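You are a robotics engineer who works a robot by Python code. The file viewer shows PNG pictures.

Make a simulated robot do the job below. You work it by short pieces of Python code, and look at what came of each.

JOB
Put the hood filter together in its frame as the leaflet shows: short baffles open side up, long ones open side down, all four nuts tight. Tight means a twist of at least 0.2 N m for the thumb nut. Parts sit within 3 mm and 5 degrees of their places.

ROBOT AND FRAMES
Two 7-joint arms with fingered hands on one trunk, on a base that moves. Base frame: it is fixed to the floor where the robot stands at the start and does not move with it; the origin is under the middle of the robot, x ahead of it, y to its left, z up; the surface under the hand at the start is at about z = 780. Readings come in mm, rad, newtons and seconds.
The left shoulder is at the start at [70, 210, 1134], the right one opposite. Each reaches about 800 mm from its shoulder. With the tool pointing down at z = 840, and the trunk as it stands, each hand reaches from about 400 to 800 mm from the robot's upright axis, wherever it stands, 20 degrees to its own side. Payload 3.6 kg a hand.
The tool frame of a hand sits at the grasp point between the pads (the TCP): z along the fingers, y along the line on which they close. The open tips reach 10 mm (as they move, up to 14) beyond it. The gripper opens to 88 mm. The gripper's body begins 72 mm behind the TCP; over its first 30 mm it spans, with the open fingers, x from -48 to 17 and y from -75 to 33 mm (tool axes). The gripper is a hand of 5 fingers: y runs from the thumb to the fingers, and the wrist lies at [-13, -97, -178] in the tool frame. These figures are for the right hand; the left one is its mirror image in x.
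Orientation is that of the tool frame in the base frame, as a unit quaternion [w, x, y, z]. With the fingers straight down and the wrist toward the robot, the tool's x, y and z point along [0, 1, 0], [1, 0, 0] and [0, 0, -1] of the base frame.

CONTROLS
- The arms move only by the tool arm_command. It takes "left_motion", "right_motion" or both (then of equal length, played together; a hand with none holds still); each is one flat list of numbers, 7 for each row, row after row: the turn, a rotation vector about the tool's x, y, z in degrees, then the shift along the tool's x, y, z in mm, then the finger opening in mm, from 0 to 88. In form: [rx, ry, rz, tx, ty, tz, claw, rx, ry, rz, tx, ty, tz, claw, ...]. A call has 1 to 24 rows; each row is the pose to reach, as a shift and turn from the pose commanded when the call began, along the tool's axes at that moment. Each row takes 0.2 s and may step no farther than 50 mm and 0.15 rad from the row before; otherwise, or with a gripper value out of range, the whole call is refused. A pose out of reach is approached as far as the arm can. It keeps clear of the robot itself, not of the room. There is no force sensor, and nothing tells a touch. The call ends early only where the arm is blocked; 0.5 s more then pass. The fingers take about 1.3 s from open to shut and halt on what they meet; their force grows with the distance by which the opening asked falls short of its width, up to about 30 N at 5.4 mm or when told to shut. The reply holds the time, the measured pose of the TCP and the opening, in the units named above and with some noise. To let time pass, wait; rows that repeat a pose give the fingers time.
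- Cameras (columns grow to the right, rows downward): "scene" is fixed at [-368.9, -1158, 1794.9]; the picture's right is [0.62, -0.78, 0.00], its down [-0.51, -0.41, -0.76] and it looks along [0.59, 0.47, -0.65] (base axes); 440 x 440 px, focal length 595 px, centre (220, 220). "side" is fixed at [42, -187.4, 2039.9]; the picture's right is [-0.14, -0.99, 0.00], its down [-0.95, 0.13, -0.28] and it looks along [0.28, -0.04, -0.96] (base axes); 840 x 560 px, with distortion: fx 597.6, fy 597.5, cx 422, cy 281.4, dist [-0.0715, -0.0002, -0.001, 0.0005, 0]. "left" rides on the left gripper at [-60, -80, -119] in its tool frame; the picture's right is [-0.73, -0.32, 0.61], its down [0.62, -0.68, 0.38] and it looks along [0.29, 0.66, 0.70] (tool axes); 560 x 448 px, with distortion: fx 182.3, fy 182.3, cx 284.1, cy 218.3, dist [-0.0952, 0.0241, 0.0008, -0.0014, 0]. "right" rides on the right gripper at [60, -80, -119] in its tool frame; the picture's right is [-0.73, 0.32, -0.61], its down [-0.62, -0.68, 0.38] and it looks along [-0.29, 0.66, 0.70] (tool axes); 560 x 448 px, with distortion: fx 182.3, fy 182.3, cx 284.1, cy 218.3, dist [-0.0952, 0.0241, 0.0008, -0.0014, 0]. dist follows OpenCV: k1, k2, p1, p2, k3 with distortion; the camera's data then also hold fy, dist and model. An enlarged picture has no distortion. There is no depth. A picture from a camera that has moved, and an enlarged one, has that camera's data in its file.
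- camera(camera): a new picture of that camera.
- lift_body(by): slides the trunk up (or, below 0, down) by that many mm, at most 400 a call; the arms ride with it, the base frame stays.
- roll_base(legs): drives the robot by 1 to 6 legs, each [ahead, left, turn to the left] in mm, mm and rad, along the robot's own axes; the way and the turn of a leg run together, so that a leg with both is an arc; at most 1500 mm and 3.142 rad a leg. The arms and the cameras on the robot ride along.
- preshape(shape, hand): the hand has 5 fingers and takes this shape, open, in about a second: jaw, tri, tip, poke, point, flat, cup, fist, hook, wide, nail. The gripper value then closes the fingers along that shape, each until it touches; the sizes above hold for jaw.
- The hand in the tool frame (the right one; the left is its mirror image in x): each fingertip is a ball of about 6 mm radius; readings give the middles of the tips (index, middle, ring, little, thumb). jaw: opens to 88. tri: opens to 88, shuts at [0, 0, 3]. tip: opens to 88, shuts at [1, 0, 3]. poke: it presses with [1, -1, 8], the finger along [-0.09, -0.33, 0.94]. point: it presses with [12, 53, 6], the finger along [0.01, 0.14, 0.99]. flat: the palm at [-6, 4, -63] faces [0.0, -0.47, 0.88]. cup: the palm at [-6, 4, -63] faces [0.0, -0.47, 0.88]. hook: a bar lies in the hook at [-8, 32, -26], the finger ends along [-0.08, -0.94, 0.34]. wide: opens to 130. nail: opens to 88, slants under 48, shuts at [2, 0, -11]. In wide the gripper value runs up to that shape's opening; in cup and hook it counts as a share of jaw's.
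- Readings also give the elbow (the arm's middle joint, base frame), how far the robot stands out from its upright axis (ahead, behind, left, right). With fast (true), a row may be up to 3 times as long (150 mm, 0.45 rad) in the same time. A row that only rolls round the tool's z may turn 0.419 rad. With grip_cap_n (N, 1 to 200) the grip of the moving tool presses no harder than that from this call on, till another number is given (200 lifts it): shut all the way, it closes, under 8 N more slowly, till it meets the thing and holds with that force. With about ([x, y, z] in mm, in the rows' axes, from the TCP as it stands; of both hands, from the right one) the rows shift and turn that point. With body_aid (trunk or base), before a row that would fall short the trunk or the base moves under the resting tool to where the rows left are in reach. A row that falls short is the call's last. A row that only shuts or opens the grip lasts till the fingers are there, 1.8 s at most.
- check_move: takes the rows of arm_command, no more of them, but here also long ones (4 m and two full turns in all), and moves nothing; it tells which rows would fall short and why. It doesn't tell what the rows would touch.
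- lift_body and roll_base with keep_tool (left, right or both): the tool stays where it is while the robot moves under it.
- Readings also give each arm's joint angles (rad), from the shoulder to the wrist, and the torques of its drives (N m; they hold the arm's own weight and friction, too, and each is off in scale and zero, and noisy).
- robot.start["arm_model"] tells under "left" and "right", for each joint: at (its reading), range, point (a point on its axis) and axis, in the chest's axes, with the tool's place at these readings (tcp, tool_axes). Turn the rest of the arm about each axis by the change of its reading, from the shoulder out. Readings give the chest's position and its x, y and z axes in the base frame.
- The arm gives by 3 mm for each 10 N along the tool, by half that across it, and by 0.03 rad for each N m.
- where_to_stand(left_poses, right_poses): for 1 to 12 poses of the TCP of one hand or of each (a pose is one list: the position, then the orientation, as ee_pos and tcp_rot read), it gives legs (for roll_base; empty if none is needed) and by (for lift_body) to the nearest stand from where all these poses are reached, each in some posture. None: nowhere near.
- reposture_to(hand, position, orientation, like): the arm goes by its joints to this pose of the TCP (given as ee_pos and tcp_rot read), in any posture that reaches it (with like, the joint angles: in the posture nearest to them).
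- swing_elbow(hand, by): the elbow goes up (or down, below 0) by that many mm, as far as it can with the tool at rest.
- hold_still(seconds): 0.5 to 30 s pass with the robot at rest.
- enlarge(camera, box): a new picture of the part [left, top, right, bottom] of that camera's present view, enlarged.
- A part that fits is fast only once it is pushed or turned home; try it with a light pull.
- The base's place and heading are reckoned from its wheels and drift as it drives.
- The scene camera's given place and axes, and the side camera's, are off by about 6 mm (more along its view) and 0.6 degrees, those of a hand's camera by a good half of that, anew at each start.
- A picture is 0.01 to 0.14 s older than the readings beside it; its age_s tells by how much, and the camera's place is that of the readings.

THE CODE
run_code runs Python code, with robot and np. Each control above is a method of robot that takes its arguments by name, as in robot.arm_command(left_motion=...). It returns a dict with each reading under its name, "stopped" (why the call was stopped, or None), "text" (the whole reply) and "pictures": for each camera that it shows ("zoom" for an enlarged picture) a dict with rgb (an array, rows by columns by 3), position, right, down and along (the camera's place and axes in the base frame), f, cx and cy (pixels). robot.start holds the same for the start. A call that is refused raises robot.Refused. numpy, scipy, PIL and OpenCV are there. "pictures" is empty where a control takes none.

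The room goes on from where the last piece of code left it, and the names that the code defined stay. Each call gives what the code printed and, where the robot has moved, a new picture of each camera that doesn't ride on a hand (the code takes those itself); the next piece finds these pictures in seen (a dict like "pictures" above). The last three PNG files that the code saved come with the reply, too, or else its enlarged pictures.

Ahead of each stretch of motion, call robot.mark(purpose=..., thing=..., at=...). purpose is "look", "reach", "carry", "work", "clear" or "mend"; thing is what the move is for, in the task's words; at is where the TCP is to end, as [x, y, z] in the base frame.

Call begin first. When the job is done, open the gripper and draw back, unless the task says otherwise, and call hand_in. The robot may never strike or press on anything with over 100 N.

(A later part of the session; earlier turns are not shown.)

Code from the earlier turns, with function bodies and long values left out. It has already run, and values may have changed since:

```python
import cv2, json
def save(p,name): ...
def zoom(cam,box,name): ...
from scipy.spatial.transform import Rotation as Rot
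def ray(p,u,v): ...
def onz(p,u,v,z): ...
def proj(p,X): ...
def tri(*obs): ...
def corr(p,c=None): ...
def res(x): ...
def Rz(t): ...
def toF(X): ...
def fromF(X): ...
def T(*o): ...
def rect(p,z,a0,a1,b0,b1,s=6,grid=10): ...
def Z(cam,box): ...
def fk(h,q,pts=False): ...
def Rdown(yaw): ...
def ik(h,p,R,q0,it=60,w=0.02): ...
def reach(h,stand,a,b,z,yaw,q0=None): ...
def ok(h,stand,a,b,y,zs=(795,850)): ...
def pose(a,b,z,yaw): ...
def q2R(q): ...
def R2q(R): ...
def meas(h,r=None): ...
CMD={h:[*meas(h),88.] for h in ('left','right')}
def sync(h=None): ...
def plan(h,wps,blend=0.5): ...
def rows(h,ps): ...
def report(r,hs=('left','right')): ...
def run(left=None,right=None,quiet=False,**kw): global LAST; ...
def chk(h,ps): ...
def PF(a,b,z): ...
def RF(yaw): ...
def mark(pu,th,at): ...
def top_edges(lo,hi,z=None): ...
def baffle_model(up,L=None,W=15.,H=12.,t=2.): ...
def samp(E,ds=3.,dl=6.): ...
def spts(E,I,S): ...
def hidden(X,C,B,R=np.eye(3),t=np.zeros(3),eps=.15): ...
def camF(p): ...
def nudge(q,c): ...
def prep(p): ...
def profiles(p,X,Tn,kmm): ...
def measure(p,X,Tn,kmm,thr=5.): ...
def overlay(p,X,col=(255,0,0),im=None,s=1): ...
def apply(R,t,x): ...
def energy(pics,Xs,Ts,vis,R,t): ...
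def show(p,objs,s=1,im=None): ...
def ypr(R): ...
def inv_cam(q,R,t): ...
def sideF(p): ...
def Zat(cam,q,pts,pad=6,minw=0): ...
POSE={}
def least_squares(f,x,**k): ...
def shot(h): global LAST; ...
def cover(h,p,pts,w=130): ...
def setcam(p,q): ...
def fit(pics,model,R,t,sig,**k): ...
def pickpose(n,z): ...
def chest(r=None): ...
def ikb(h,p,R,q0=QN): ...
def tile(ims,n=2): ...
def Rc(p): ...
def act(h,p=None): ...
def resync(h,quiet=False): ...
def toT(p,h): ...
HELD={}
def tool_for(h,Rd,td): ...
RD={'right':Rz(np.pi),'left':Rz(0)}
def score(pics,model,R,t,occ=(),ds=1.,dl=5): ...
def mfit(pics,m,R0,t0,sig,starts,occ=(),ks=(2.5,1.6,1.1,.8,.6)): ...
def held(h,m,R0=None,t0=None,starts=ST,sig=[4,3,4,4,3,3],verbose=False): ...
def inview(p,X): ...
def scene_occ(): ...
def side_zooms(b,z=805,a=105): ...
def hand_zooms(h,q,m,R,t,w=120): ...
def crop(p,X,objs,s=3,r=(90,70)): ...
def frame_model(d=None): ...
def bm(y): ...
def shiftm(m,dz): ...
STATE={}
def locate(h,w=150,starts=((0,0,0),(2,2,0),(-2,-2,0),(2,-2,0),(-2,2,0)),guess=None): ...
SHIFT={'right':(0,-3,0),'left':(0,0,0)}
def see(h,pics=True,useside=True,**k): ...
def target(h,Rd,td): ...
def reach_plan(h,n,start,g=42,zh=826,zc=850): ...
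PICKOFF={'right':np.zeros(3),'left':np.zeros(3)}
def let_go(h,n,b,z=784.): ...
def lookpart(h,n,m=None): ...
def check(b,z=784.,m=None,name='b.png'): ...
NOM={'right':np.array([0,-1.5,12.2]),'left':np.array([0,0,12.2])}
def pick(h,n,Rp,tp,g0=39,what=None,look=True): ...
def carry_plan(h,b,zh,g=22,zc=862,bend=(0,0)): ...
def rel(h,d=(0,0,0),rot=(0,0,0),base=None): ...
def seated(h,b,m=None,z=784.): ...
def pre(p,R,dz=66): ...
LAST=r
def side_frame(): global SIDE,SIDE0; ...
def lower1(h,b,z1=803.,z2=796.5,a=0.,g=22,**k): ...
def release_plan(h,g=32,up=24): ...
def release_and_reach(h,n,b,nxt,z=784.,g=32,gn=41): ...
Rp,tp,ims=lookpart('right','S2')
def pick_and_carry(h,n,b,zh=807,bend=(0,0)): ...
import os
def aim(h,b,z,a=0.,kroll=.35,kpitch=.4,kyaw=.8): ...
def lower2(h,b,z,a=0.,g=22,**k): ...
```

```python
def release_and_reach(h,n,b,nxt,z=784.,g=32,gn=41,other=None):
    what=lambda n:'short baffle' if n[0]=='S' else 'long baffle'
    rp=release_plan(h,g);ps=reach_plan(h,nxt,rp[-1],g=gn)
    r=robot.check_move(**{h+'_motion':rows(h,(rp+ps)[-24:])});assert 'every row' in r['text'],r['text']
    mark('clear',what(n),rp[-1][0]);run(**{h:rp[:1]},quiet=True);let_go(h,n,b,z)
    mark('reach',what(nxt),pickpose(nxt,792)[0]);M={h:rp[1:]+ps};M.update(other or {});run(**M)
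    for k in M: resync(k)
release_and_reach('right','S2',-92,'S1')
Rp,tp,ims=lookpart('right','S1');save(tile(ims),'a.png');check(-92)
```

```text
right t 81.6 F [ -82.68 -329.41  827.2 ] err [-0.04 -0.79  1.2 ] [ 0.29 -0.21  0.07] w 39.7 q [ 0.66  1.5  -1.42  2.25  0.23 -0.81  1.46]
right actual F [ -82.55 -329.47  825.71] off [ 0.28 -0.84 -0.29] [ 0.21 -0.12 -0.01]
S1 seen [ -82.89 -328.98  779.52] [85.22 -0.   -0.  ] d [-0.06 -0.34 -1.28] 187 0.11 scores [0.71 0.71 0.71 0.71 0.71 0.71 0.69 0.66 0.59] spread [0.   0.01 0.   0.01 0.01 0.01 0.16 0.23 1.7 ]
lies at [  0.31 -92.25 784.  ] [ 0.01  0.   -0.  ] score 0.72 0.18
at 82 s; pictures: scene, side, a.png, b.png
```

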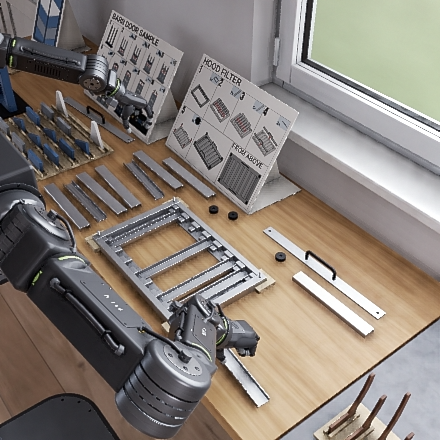

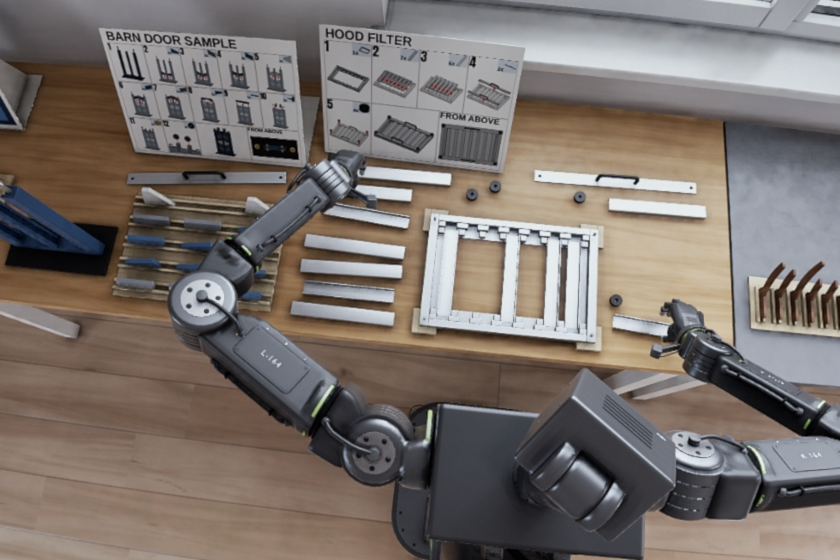

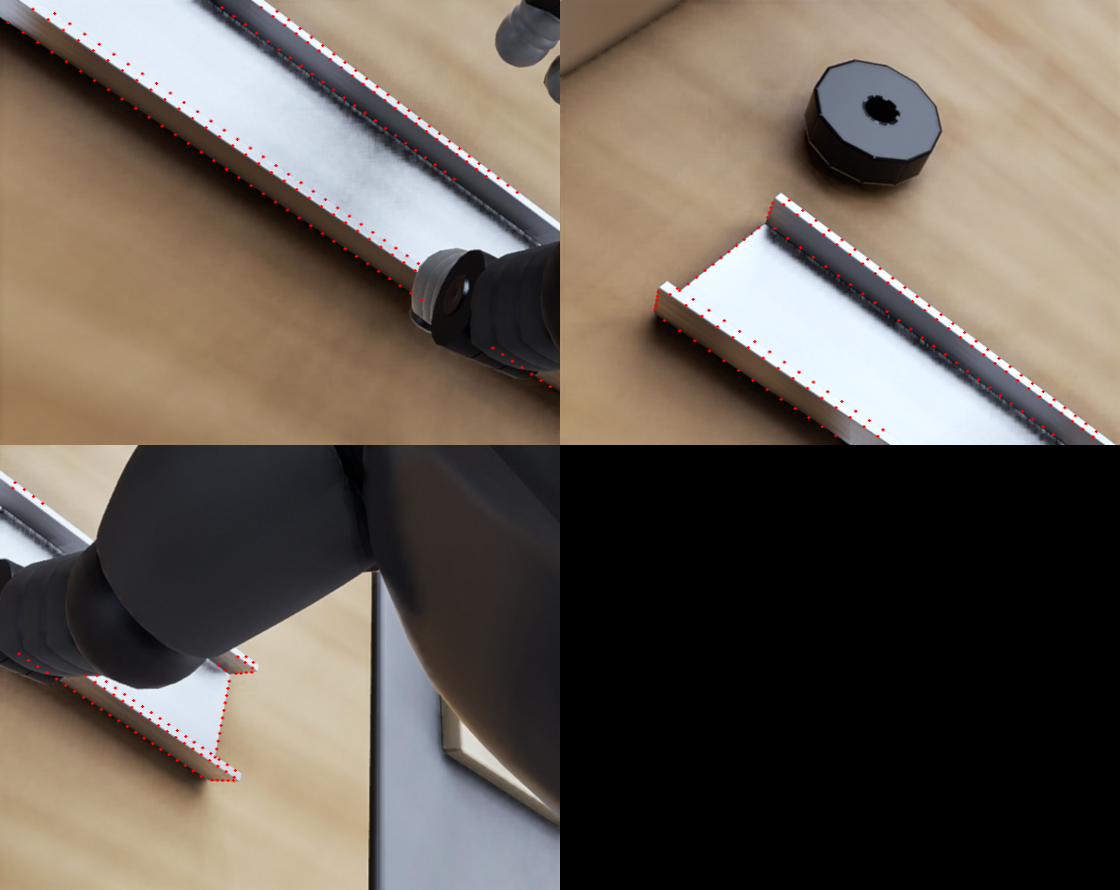

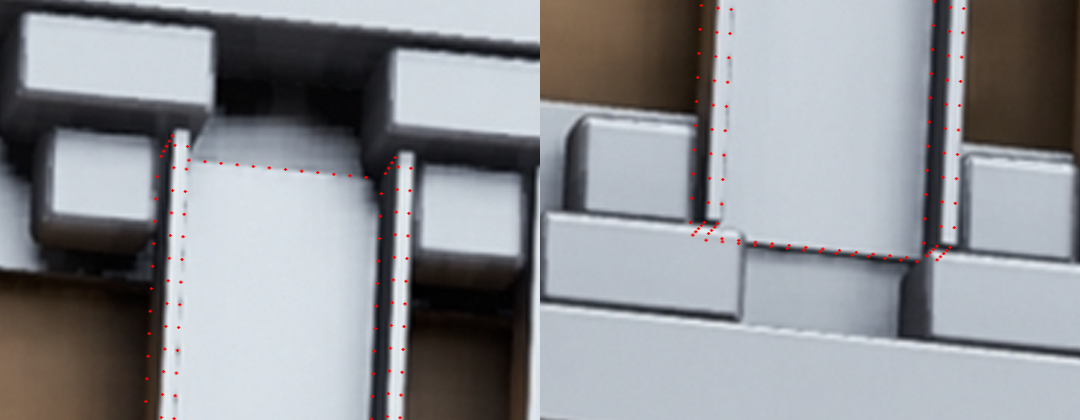

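```python
_q=camF(shot('right'));nutpic=setcam(Zat('right',_q,[[-28,-233,788]]),_q);nutref=(Rp.copy(),tp.copy())
pick_and_carry('right','S1',-46)
os.remove('c.png')
```

```text
right t 84.1 F [ -84.03 -328.1   791.1 ] err [-1.66  1.38 -0.62] [ 0.29 -0.21  0.19] w 22.3 q [ 0.6   1.42 -1.44  2.16  0.12 -0.78  1.53]
[[6.5, 17.9, 2.9], [-7.5, 18.3, 3.1], [-21.0, -6.2, -51.8], [-30.2, -7.2, -56.5], [0.2, -19.5, 1.6]]
in hand 0.704 [-1.48 -1.61 10.97] rot [0.12 0.01 0.3 ] 200 0.09
in hand 0.704 [-1.47 -1.6  10.97] rot [0.09 0.   0.3 ] 200 0.09
in hand 0.703 [-1.49 -1.62 10.95] rot [0.14 0.02 0.29] 200 0.09
right t 88.2 F [ -3.09 -44.3  816.9 ] err [-1.51  1.84 -1.07] [0.01 0.13 0.06] w 24.7 q [ 1.08  0.65 -1.55  1.64  1.59 -0.8  -0.77]
right actual F [ -2.12 -45.29 816.94] off [-0.93  0.43 -1.03] [-0.14  0.03  0.05]
[[7.1, 16.9, 2.4], [-6.6, 16.9, 3.0], [-21.2, -3.7, -55.6], [-30.8, -5.2, -58.7], [0.6, -19.5, 2.0]]
frame: scores [0.7  0.7  0.68 0.61 0.58] shift [-0.28 -3.25 -0.64] rot [-0.2   0.47 -0.05] 575 0.13
part [ -0.54 -44.78 806.31] rot [-0.61  0.74  0.49] | hand [-1.33 -2.7  11.11] [ 0.78  1.2  -0.09] | scores [0.6  0.6  0.6  0.6  0.6  0.6  0.53] spread [0.   0.01 0.02 0.02 0.02 0.04 2.62] 516 0.15
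at 88 s; pictures: scene, side, a.png
```

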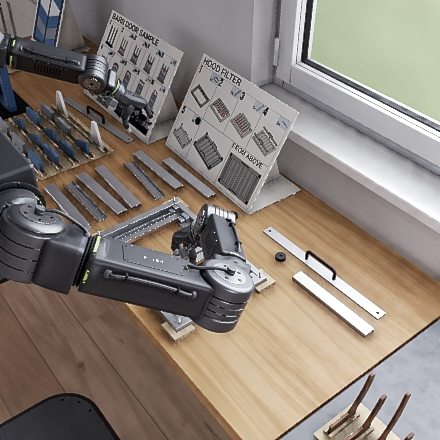

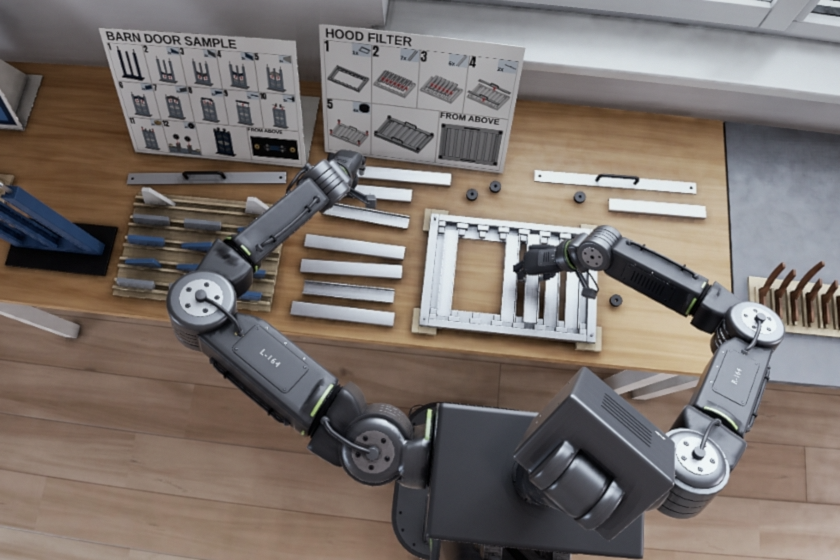

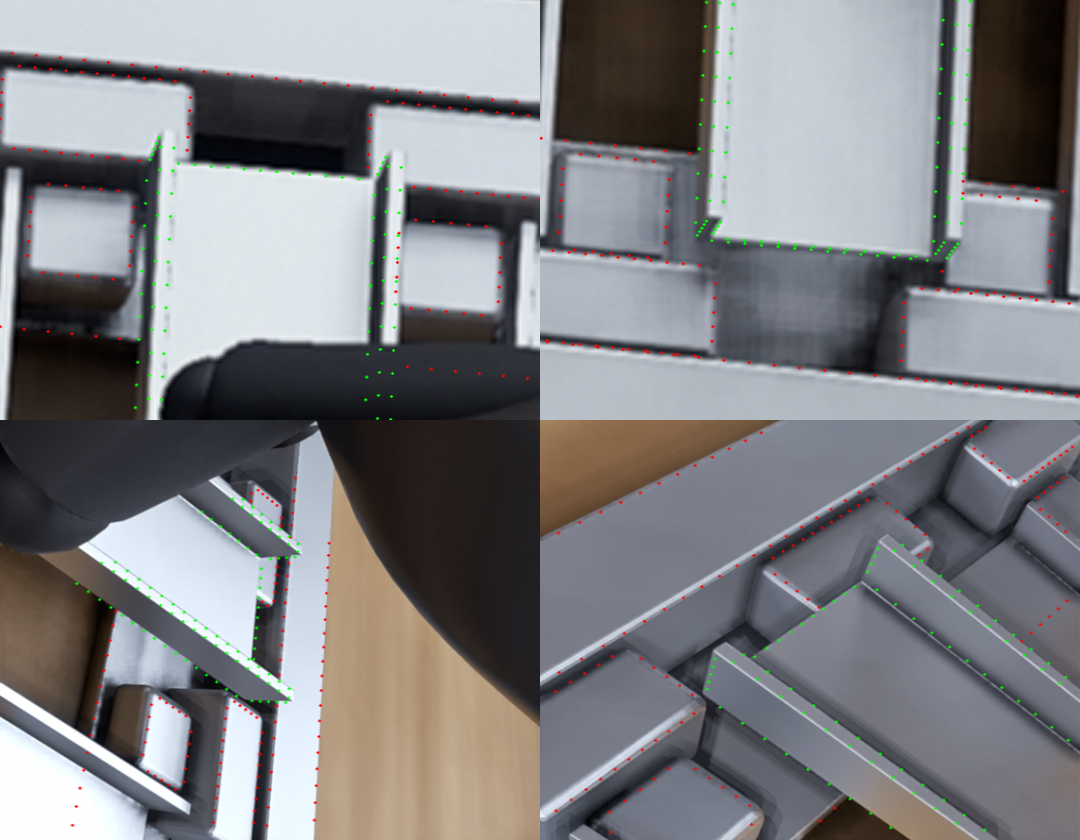

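```python
lower1('right',-46.,z2=797,kyaw=.7)
```

```text
right t 89.6 F [ -0.36 -47.03 809.  ] err [ 1.22 -0.73  1.37] [-0.02  0.07 -0.1 ] w 24.6 q [ 1.06  0.64 -1.55  1.62  1.58 -0.78 -0.78]
frame: scores [0.71 0.71 0.65 0.6  0.59] shift [ 0.01 -3.17 -0.75] rot [-0.15  0.45 -0.12] 560 0.13
part [  0.39 -46.28 797.05] rot [-0.5   1.49  0.47] | hand [-1.27 -2.39 11.44] [ 0.65  2.27 -0.5 ] | scores [0.61 0.61 0.61 0.61 0.61 0.6  0.53] spread [0.   0.   0.01 0.   0.01 0.02 0.58] 508 0.14
at 90 s; pictures: scene, side, a.png
```

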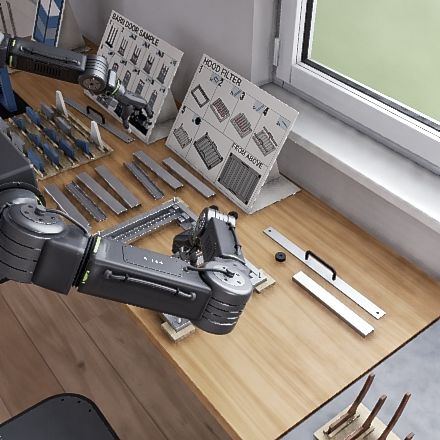

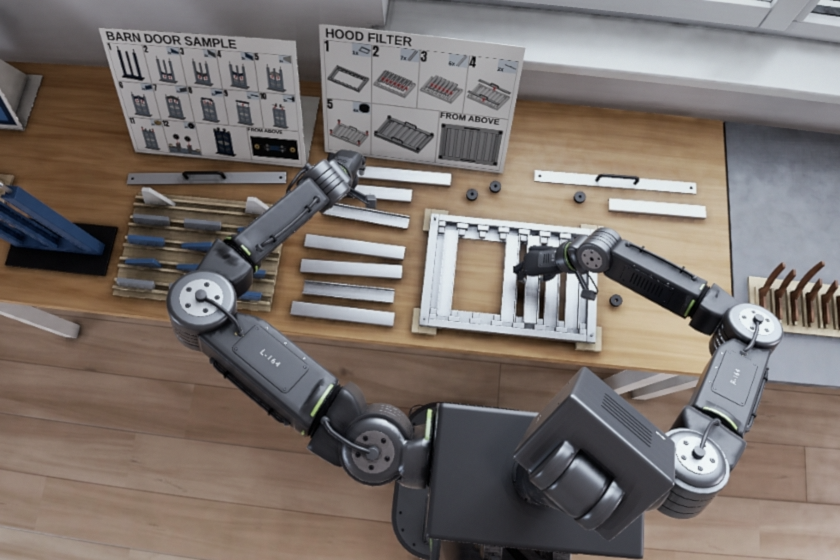

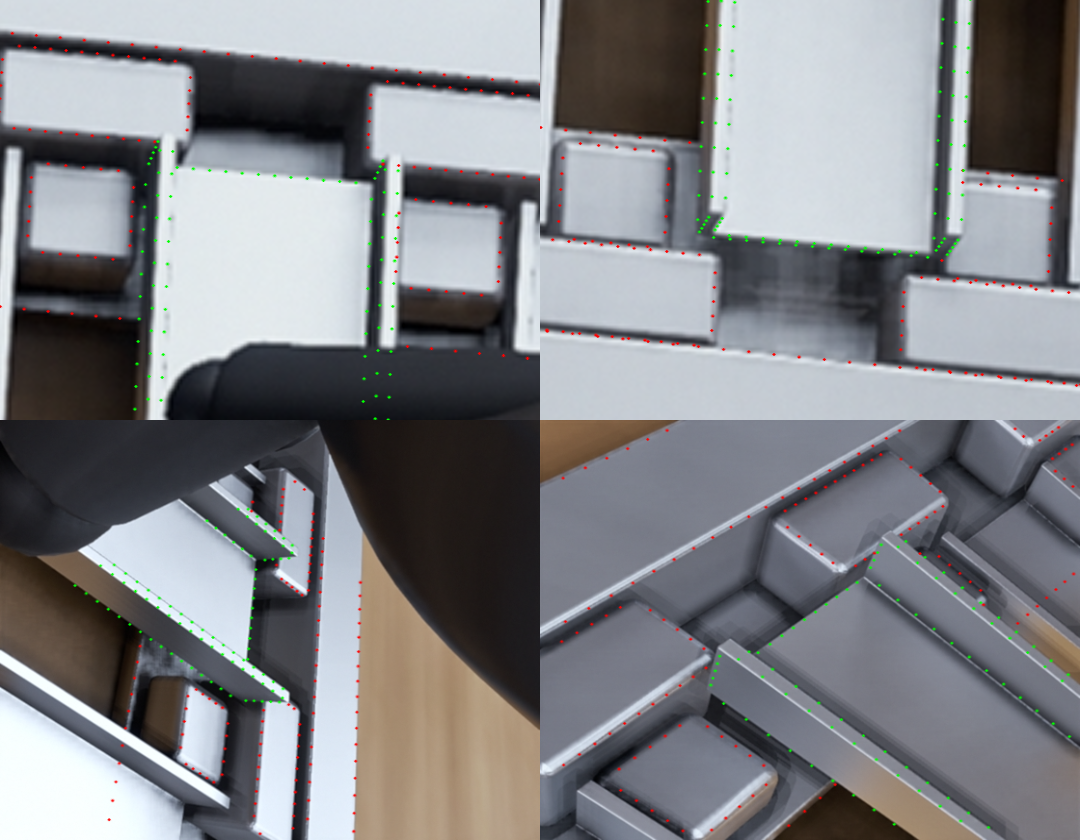

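```python
lower2('right',-45.8,790.,kyaw=.6,kpitch=.55)
```

```text
right t 91.3 F [ -2.64 -46.14 801.5 ] err [-0.25  0.07  0.93] [0.09 0.19 0.18] w 22.4 q [ 1.04  0.64 -1.56  1.62  1.57 -0.76 -0.78]
[11.25, 0.82, 3.82, 1.76, 0.24, 0.3, -0.01]
frame: scores [0.7  0.69 0.69 0.67 0.66] shift [-0.63 -1.9  -0.37] rot [-0.14  0.45 -0.02] 691 0.13
part [  0.24 -46.28 789.98] rot [-0.82  0.24  0.06] | hand [-1.78 -2.45 11.28] [ 1.    1.62 -0.1 ] | scores [0.6 0.6 0.6 0.6 0.6 0.6 0.6] spread [0.   0.01 0.01 0.01 0.02 0.02 0.07] 463 0.11
at 91 s; pictures: scene, side, a.png
```

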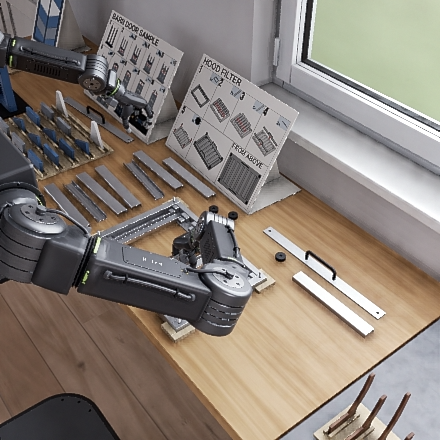

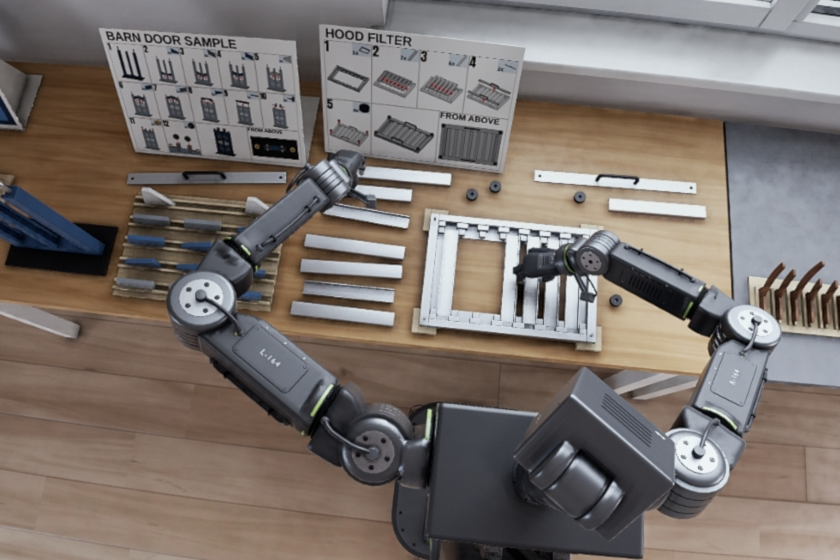

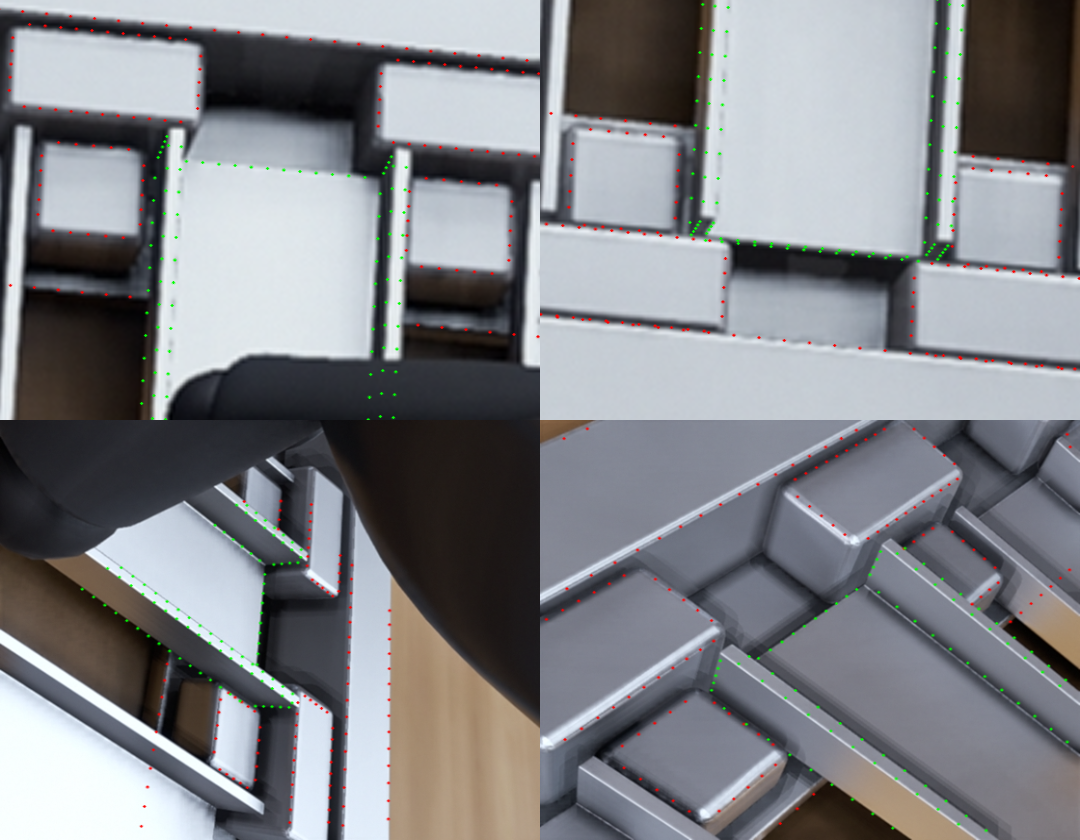

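```python
p,R=pickpose('S7',826);pL=[tuple(CMD['left'])]*4+plan('left',[(p,R,39,15)])
rp=release_plan('right',32);ps=reach_plan('right','L6',rp[-1],g=41,zh=832);chk('right',rp+ps)
mark('clear','short baffle',rp[-1][0]);run(right=rp[:1],quiet=True);let_go('right','S1',-46)
mark('reach','short baffle',pickpose('S7',792)[0]);run(right=rp[1:]+ps,left=pL);resync('left');resync('right')
Rp,tp,ims=lookpart('left','S7');save(tile(ims),'a.png');check(-46)
zt=Z('left',[235,195,328,310]);q=toT(zt,'left');im=cv2.resize(np.asarray(zt['rgb']),None,fx=2,fy=2,interpolation=cv2.INTER_CUBIC)
for tp_ in np.array(LAST['left_fingertips'])[[0,1,4]]:
    u,v=proj(q,tp_)[0];rr=6*q['f']/np.linalg.norm(tp_-q['position']);cv2.circle(im,(int(u*2),int(v*2)),int(rr*2),(255,0,0),1)
save(im,'c.png');print(LAST['left_fingertips'],q['f'])
```

```text
right 17 every row is in reach
right fingertips at the last pose, as now bent (base frame): [[521.0, -788.0, 830.0], [518.0, -802.0, 829.0], [496.0, -811.0, 887.0], [492.0, -820.0, 891.0], [484.0, -786.0, 830.0]]
left t 97.0 F [114.05 337.77 824.2 ] err [ 0.43  0.23 -1.8 ] [ 0.19  0.13 -0.28] w 39.2 q [ 1.47  1.01 -2.08  1.53  0.88 -0.46  0.97]
right t 97.0 F [ 199.89 -326.94  833.7 ] err [ 0.38 -1.23  1.7 ] [-0.04 -0.32 -0.12] w 39.4 q [ 1.12  0.78 -1.42  1.11  1.06 -0.67  0.49]
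left actual F [115.06 339.43 824.89] off [ 1.38  1.98 -1.11] [ 0.07  0.04 -0.24]
right actual F [ 200.59 -325.08  833.21] off [1.37 0.76 1.21] [ 0.01 -0.29 -0.08]
S7 seen [117.21 338.24 781.08] [85.14  0.   -0.  ] d [3.53 0.79 0.28] 191 0.1 scores [0.75 0.75 0.75 0.75 0.75 0.75 0.39 0.36 0.34] spread [0.   0.   0.01 0.   0.01 0.01 4.26 3.47 5.96]
lies at [  0.28 -46.17 784.  ] [-0.1  0.   0. ] score 0.69 0.12
[[-6.5, 26.3, 2.6], [6.9, 24.2, 3.2], [21.2, -6.4, -45.9], [31.7, -7.0, -52.0], [-0.1, -26.1, 1.3]] 689.3
at 97 s; pictures: scene, side, a.png, b.png, c.png
```

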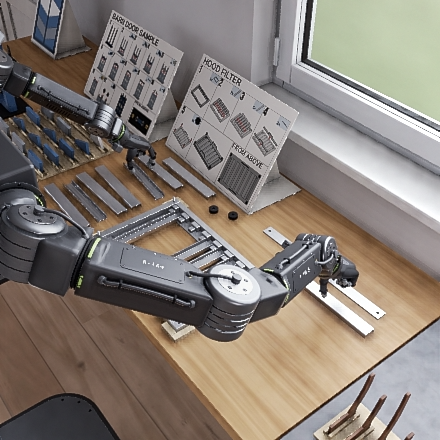

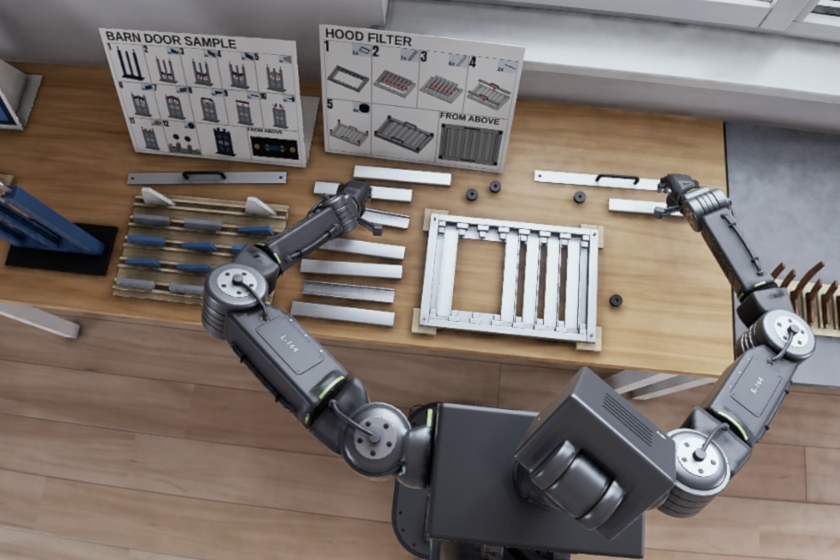

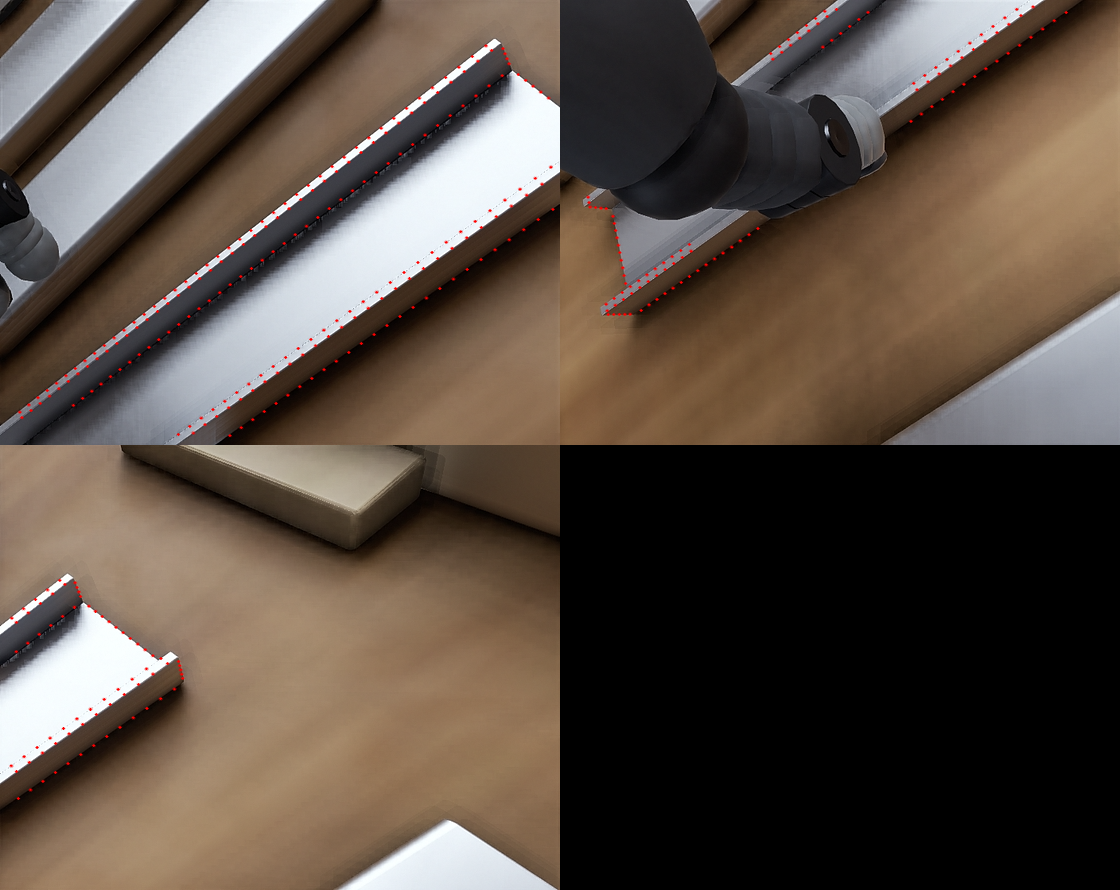

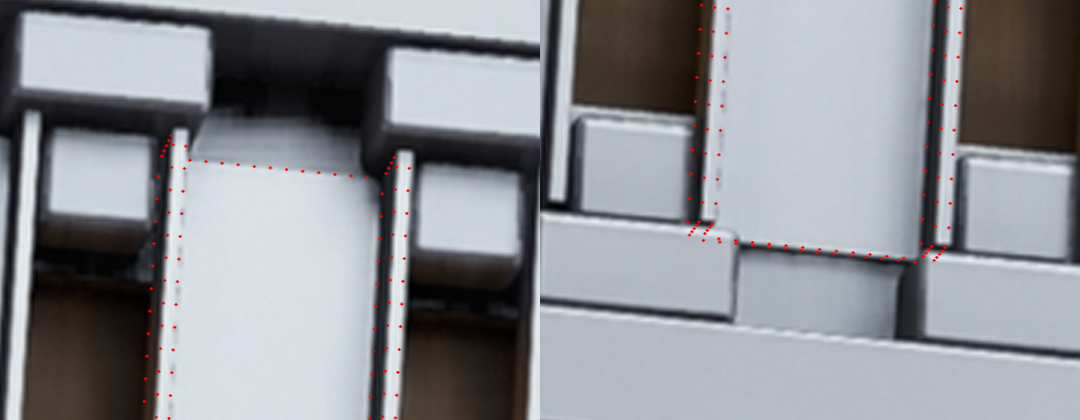

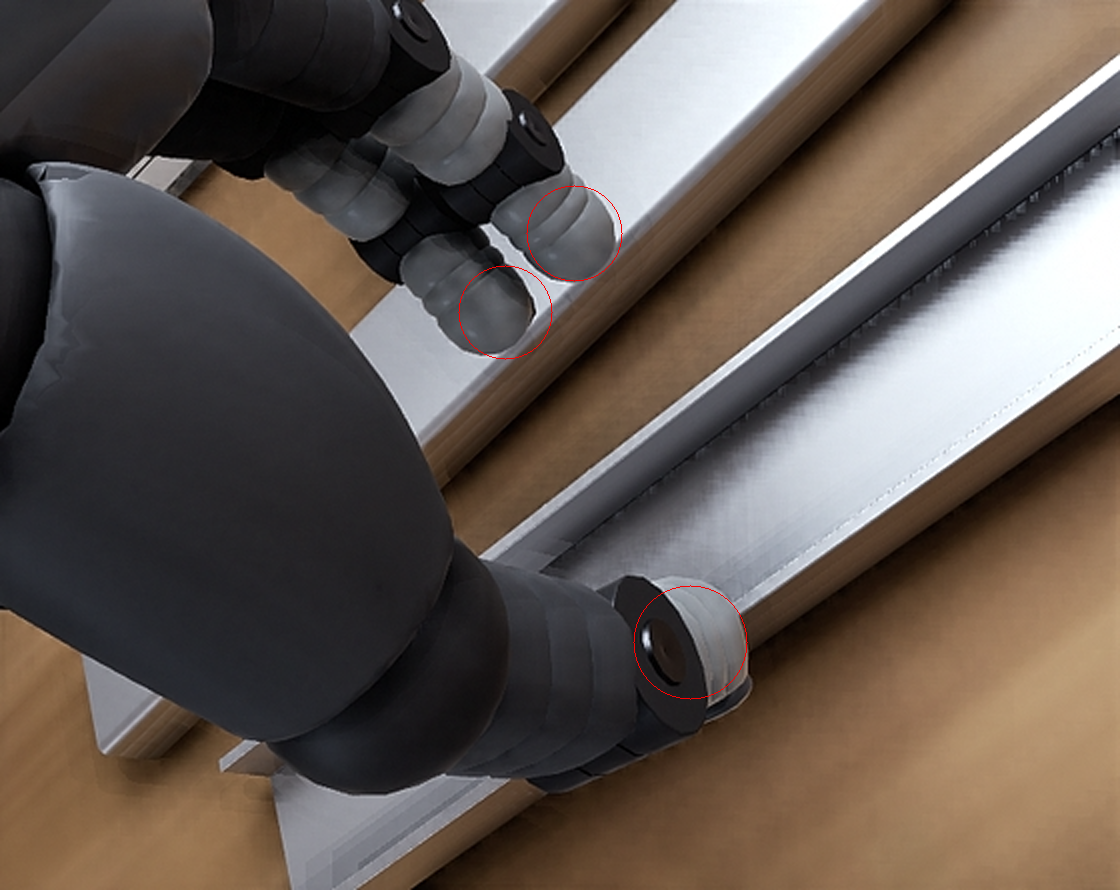

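```python
NOM['left']=np.array([0,-.3,12.0]);SHIFT['left']=(1,-1,0)
pick_and_carry('left','S7',92)
```

```text
left t 99.6 F [115.94 337.21 793.1 ] err [-1.77 -0.6   0.02] [0.09 0.07 0.11] w 22.3 q [ 1.4   0.95 -2.1   1.45  0.8  -0.4   1.07]
[[-7.8, 18.3, 3.0], [6.9, 18.1, 2.7], [21.2, -5.5, -50.5], [29.6, -7.6, -56.1], [-0.3, -19.6, 1.9]]
in hand 0.717 [-0.07  0.66 11.44] rot [-0.01 -0.17  0.77] 178 0.06
in hand 0.714 [-0.05  0.65 11.41] rot [-0.01 -0.19  0.79] 179 0.06
in hand 0.713 [-0.04  0.63 11.39] rot [-0.   -0.21  0.8 ] 179 0.06
left t 103.5 F [  0.11  90.25 817.7 ] err [-1.24 -1.15 -0.74] [-0.01 -0.18  0.28] w 22.8 q [ 1.38  0.71 -1.97  1.68  1.91 -0.56 -0.9 ]
left actual F [ -0.01  89.67 819.26] off [-1.04 -1.99  0.81] [ 0.07 -0.26  0.27]
[[-8.3, 18.1, 4.8], [7.7, 18.2, 2.9], [21.6, -4.0, -55.3], [30.8, -5.4, -58.9], [0.2, -20.6, 3.0]]
frame: scores [0.71 0.71 0.7  0.49 0.43] shift [ 1.5  -2.89  2.52] rot [-0.    0.14 -0.15] 883 0.18
part [ -1.23  92.59 804.37] rot [-0.28 -0.91  0.67] | hand [ 0.46 -0.01 12.37] [-0.36  0.34  0.52] | scores [0.63 0.63 0.62 0.62 0.62 0.62 0.62] spread [0.   0.05 0.05 0.04 0.04 0.04 0.12] 555 0.15
at 103 s; pictures: scene, side, c.png, a.png
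```

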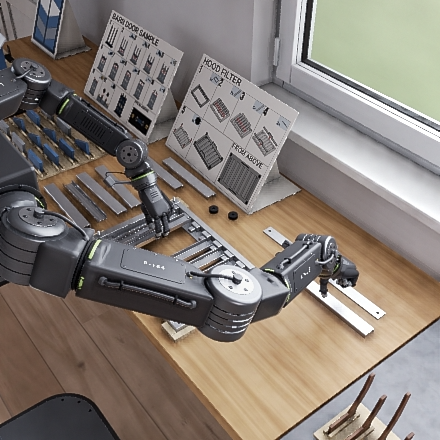

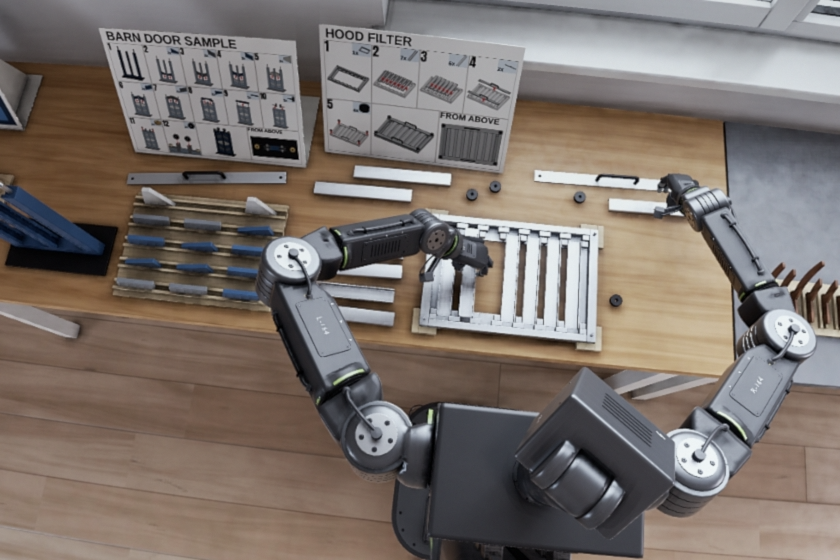

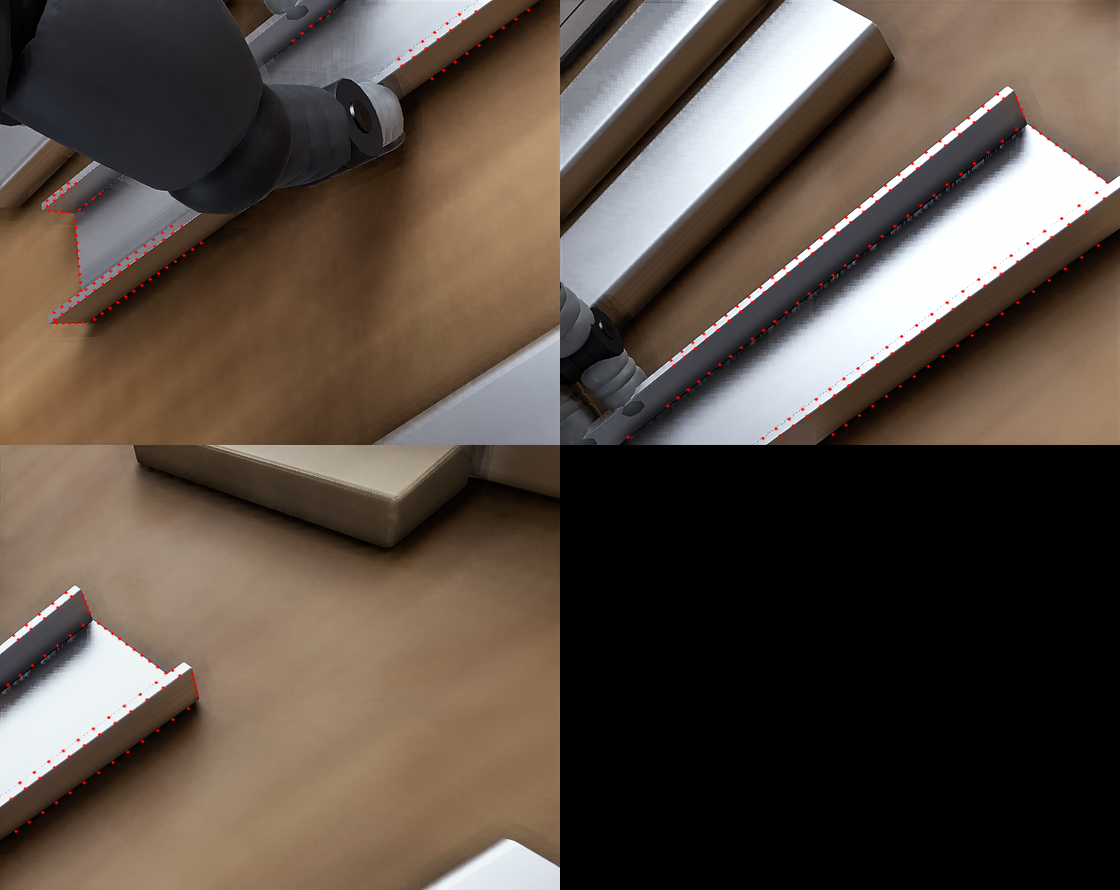

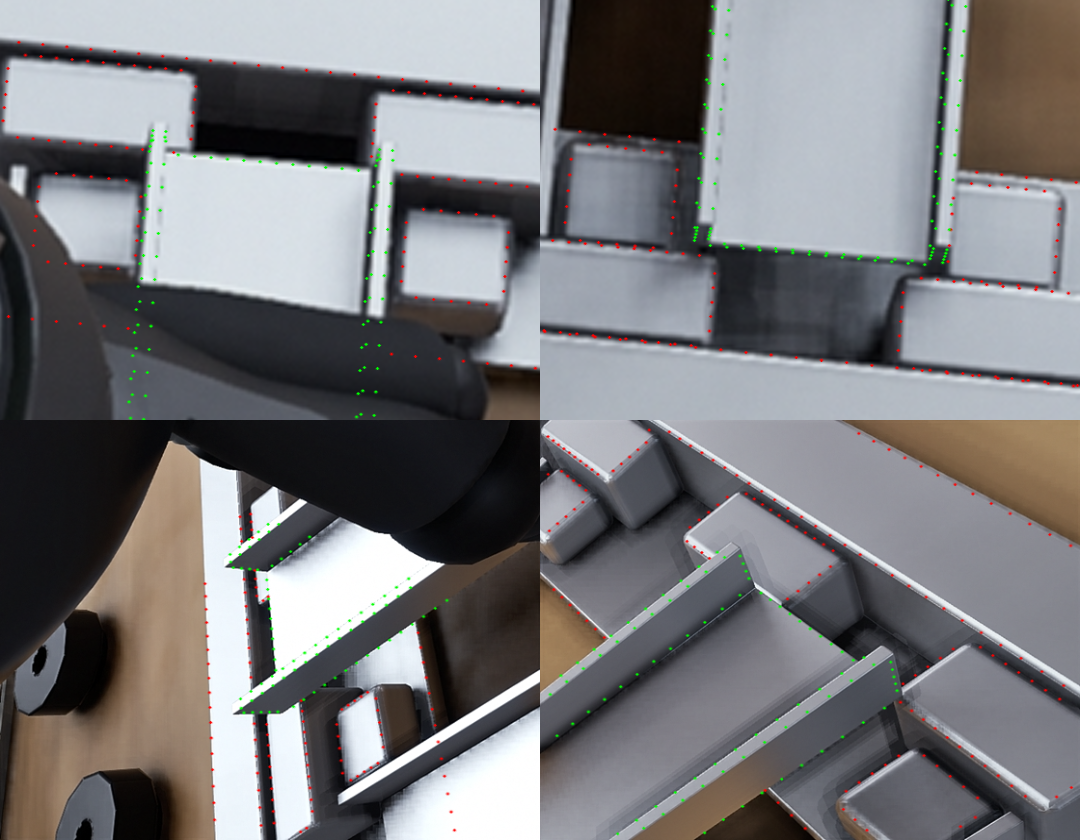

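```python
SHIFT['left']=(1.5,-2.2,2.)
lower1('left',92.,z1=803.5,z2=797,kpitch=.7)
```

```text
left t 104.9 F [  1.44  89.85 810.3 ] err [ 0.28  0.76 -1.59] [-0.29  0.19 -0.03] w 23.2 q [ 1.35  0.7  -1.95  1.64  1.93 -0.58 -0.95]
frame: scores [0.79 0.79 0.79 0.78 0.78] shift [ 1.32 -3.09  0.6 ] rot [ 0.04  0.24 -0.05] 779 0.16
part [  0.2   91.64 797.34] rot [-0.8  -0.92  0.61] | hand [ 0.7   0.14 12.34] [-0.71  0.98  0.07] | scores [0.6 0.6 0.6 0.6 0.6 0.6 0.6] spread [0.   0.02 0.03 0.06 0.02 0.05 0.04] 490 0.14
at 105 s; pictures: scene, side, a.png
```

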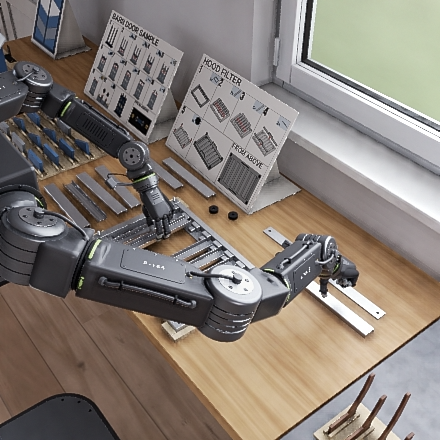

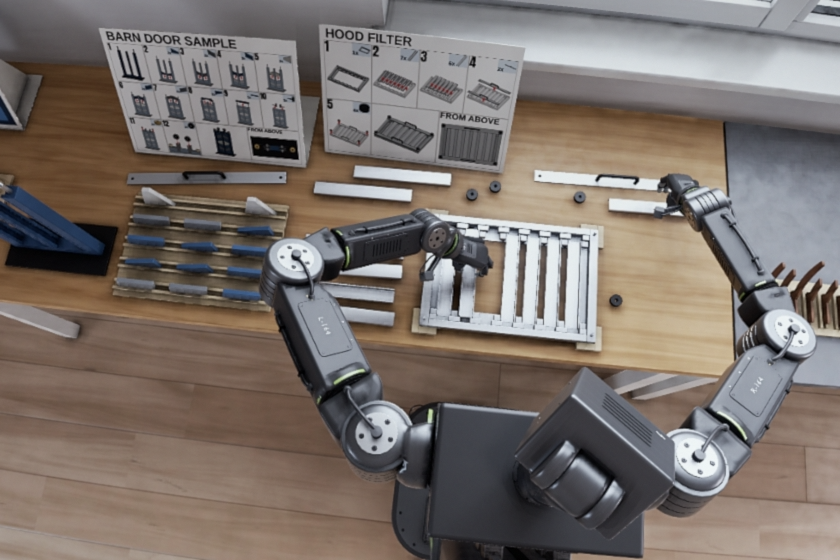

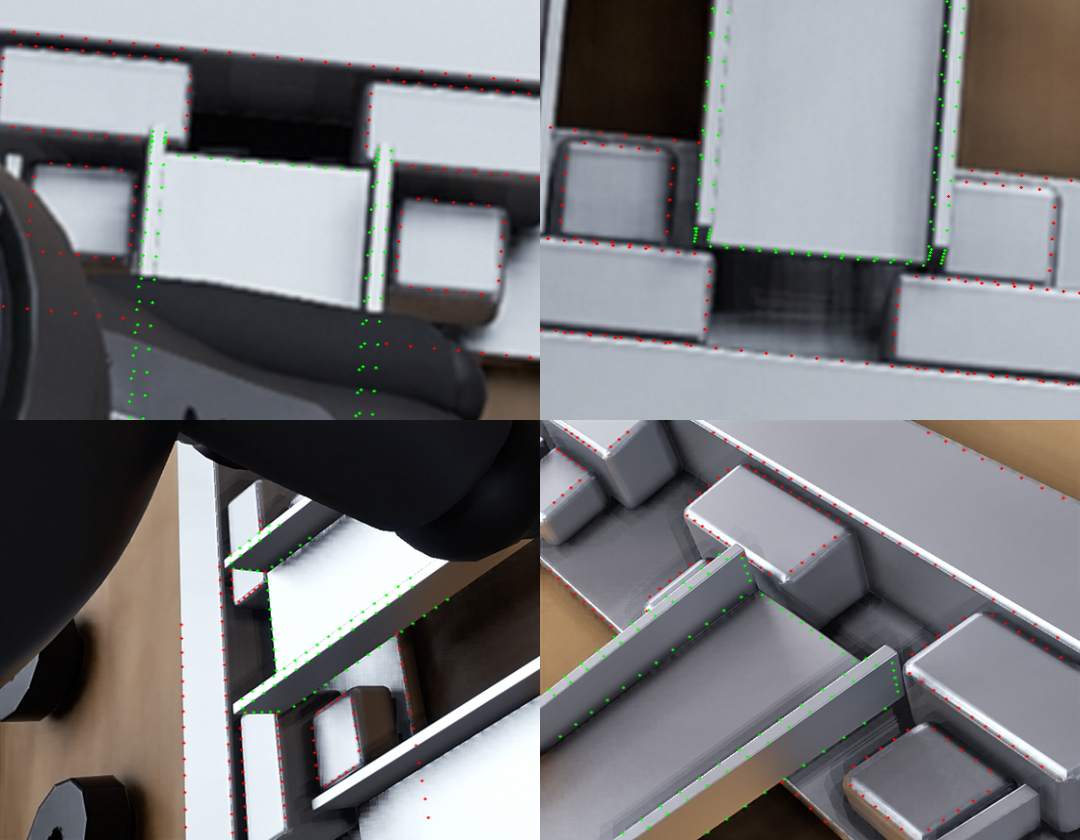

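```python
lower2('left',92.,787.5,kyaw=.75,kpitch=.6)
```

```text
left t 106.6 F [  0.81  90.32 800.4 ] err [-0.23  1.   -1.66] [-0.03  0.08  0.09] w 24.0 q [ 1.33  0.69 -1.94  1.61  1.94 -0.59 -0.98]
[14.77, 0.85, 6.49, 1.3, 0.36, 0.28, 0.0]
frame: scores [0.78 0.78 0.78 0.78 0.78] shift [ 2.27 -2.64  0.49] rot [ 0.05  0.24 -0.09] 784 0.17
part [ -0.19  92.29 787.75] rot [-0.52 -0.02  0.09] | hand [ 0.34  0.12 12.19] [-0.77  0.53  0.08] | scores [0.61 0.61 0.61 0.61 0.61 0.61 0.61] spread [0.   0.11 0.11 0.12 0.11 0.11 0.12] 480 0.14
at 107 s; pictures: scene, side, a.png
```

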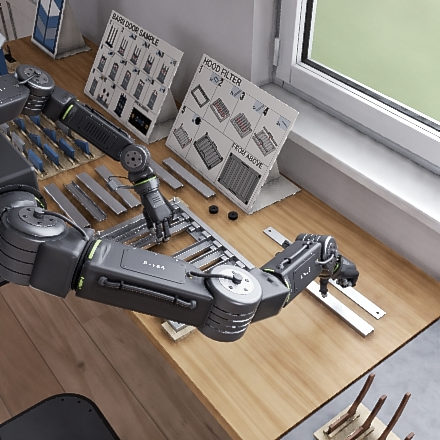

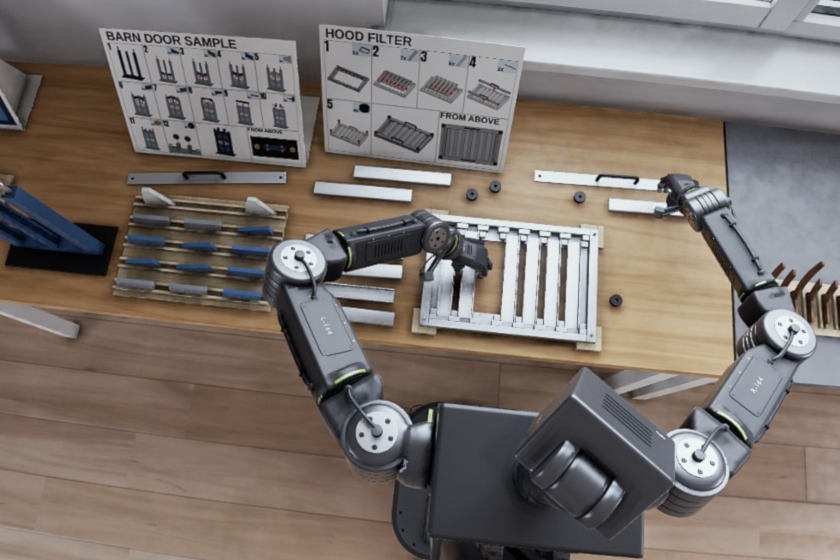

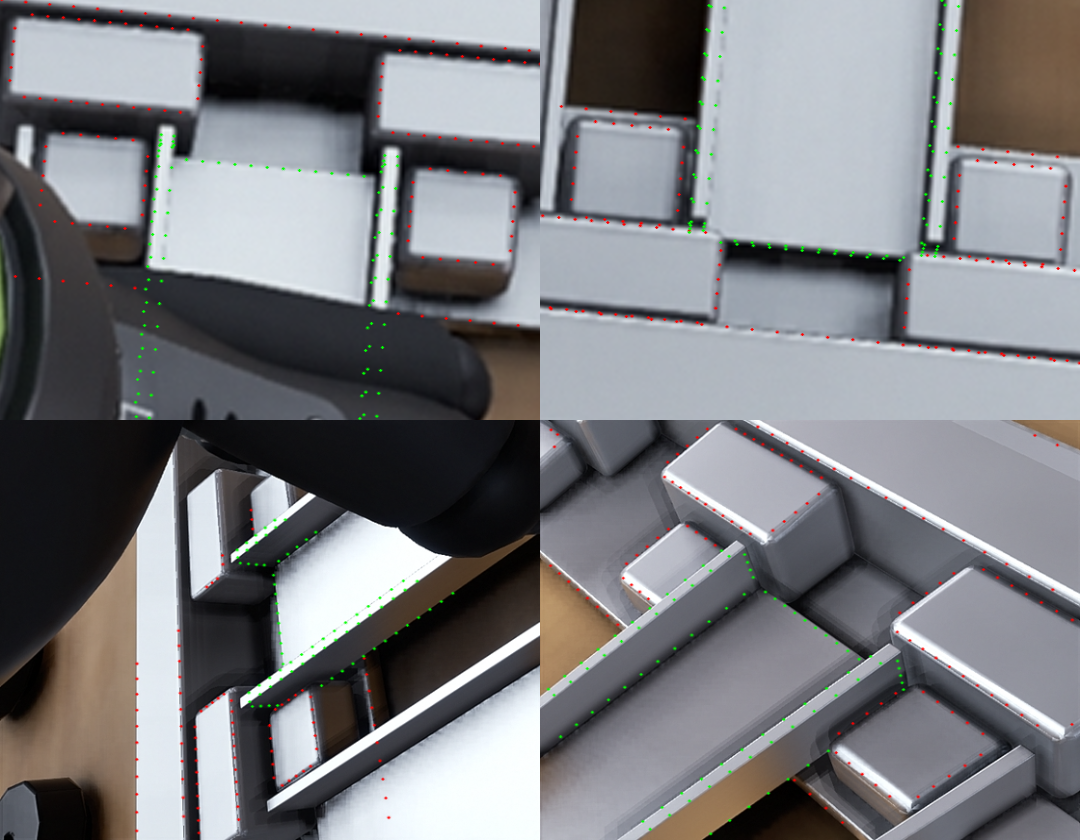

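```python
PICKOFF['left']=np.array([2.,0,0])
_lp=lookpart
def lookpart(h,n,m=None):
    keep=POSE[n];POSE[n]=(keep[0],keep[1]+PICKOFF[h]);o=_lp(h,n,m);POSE[n]=keep;return o
release_and_reach('left','S7',92,'S6',gn=37)
Rp,tp,ims=lookpart('left','S6');save(tile(ims),'a.png');check(92)
```

```text
left t 111.8 F [-66.97 350.77 825.  ] err [-0.28  0.86 -1.  ] [-0.05  0.25 -0.01] w 35.0 q [ 1.2   1.51 -1.94  2.16  0.3  -0.67  1.36]
left actual F [-67.48 350.91 824.98] off [-0.98  0.91 -1.02] [-0.1   0.23 -0.09]
S6 seen [-67.45 350.98 781.04] [89.81  0.   -0.  ] d [-0.95  0.98  0.24] 198 0.1 scores [0.74 0.74 0.74 0.73 0.73 0.73 0.7  0.58 0.41] spread [0.   0.   0.01 0.01 0.01 0.   0.21 1.77 0.89]
lies at [  0.11  92.54 784.  ] [ 0.04  0.   -0.  ] score 0.78 0.15
at 112 s; pictures: scene, side, a.png, b.png
```

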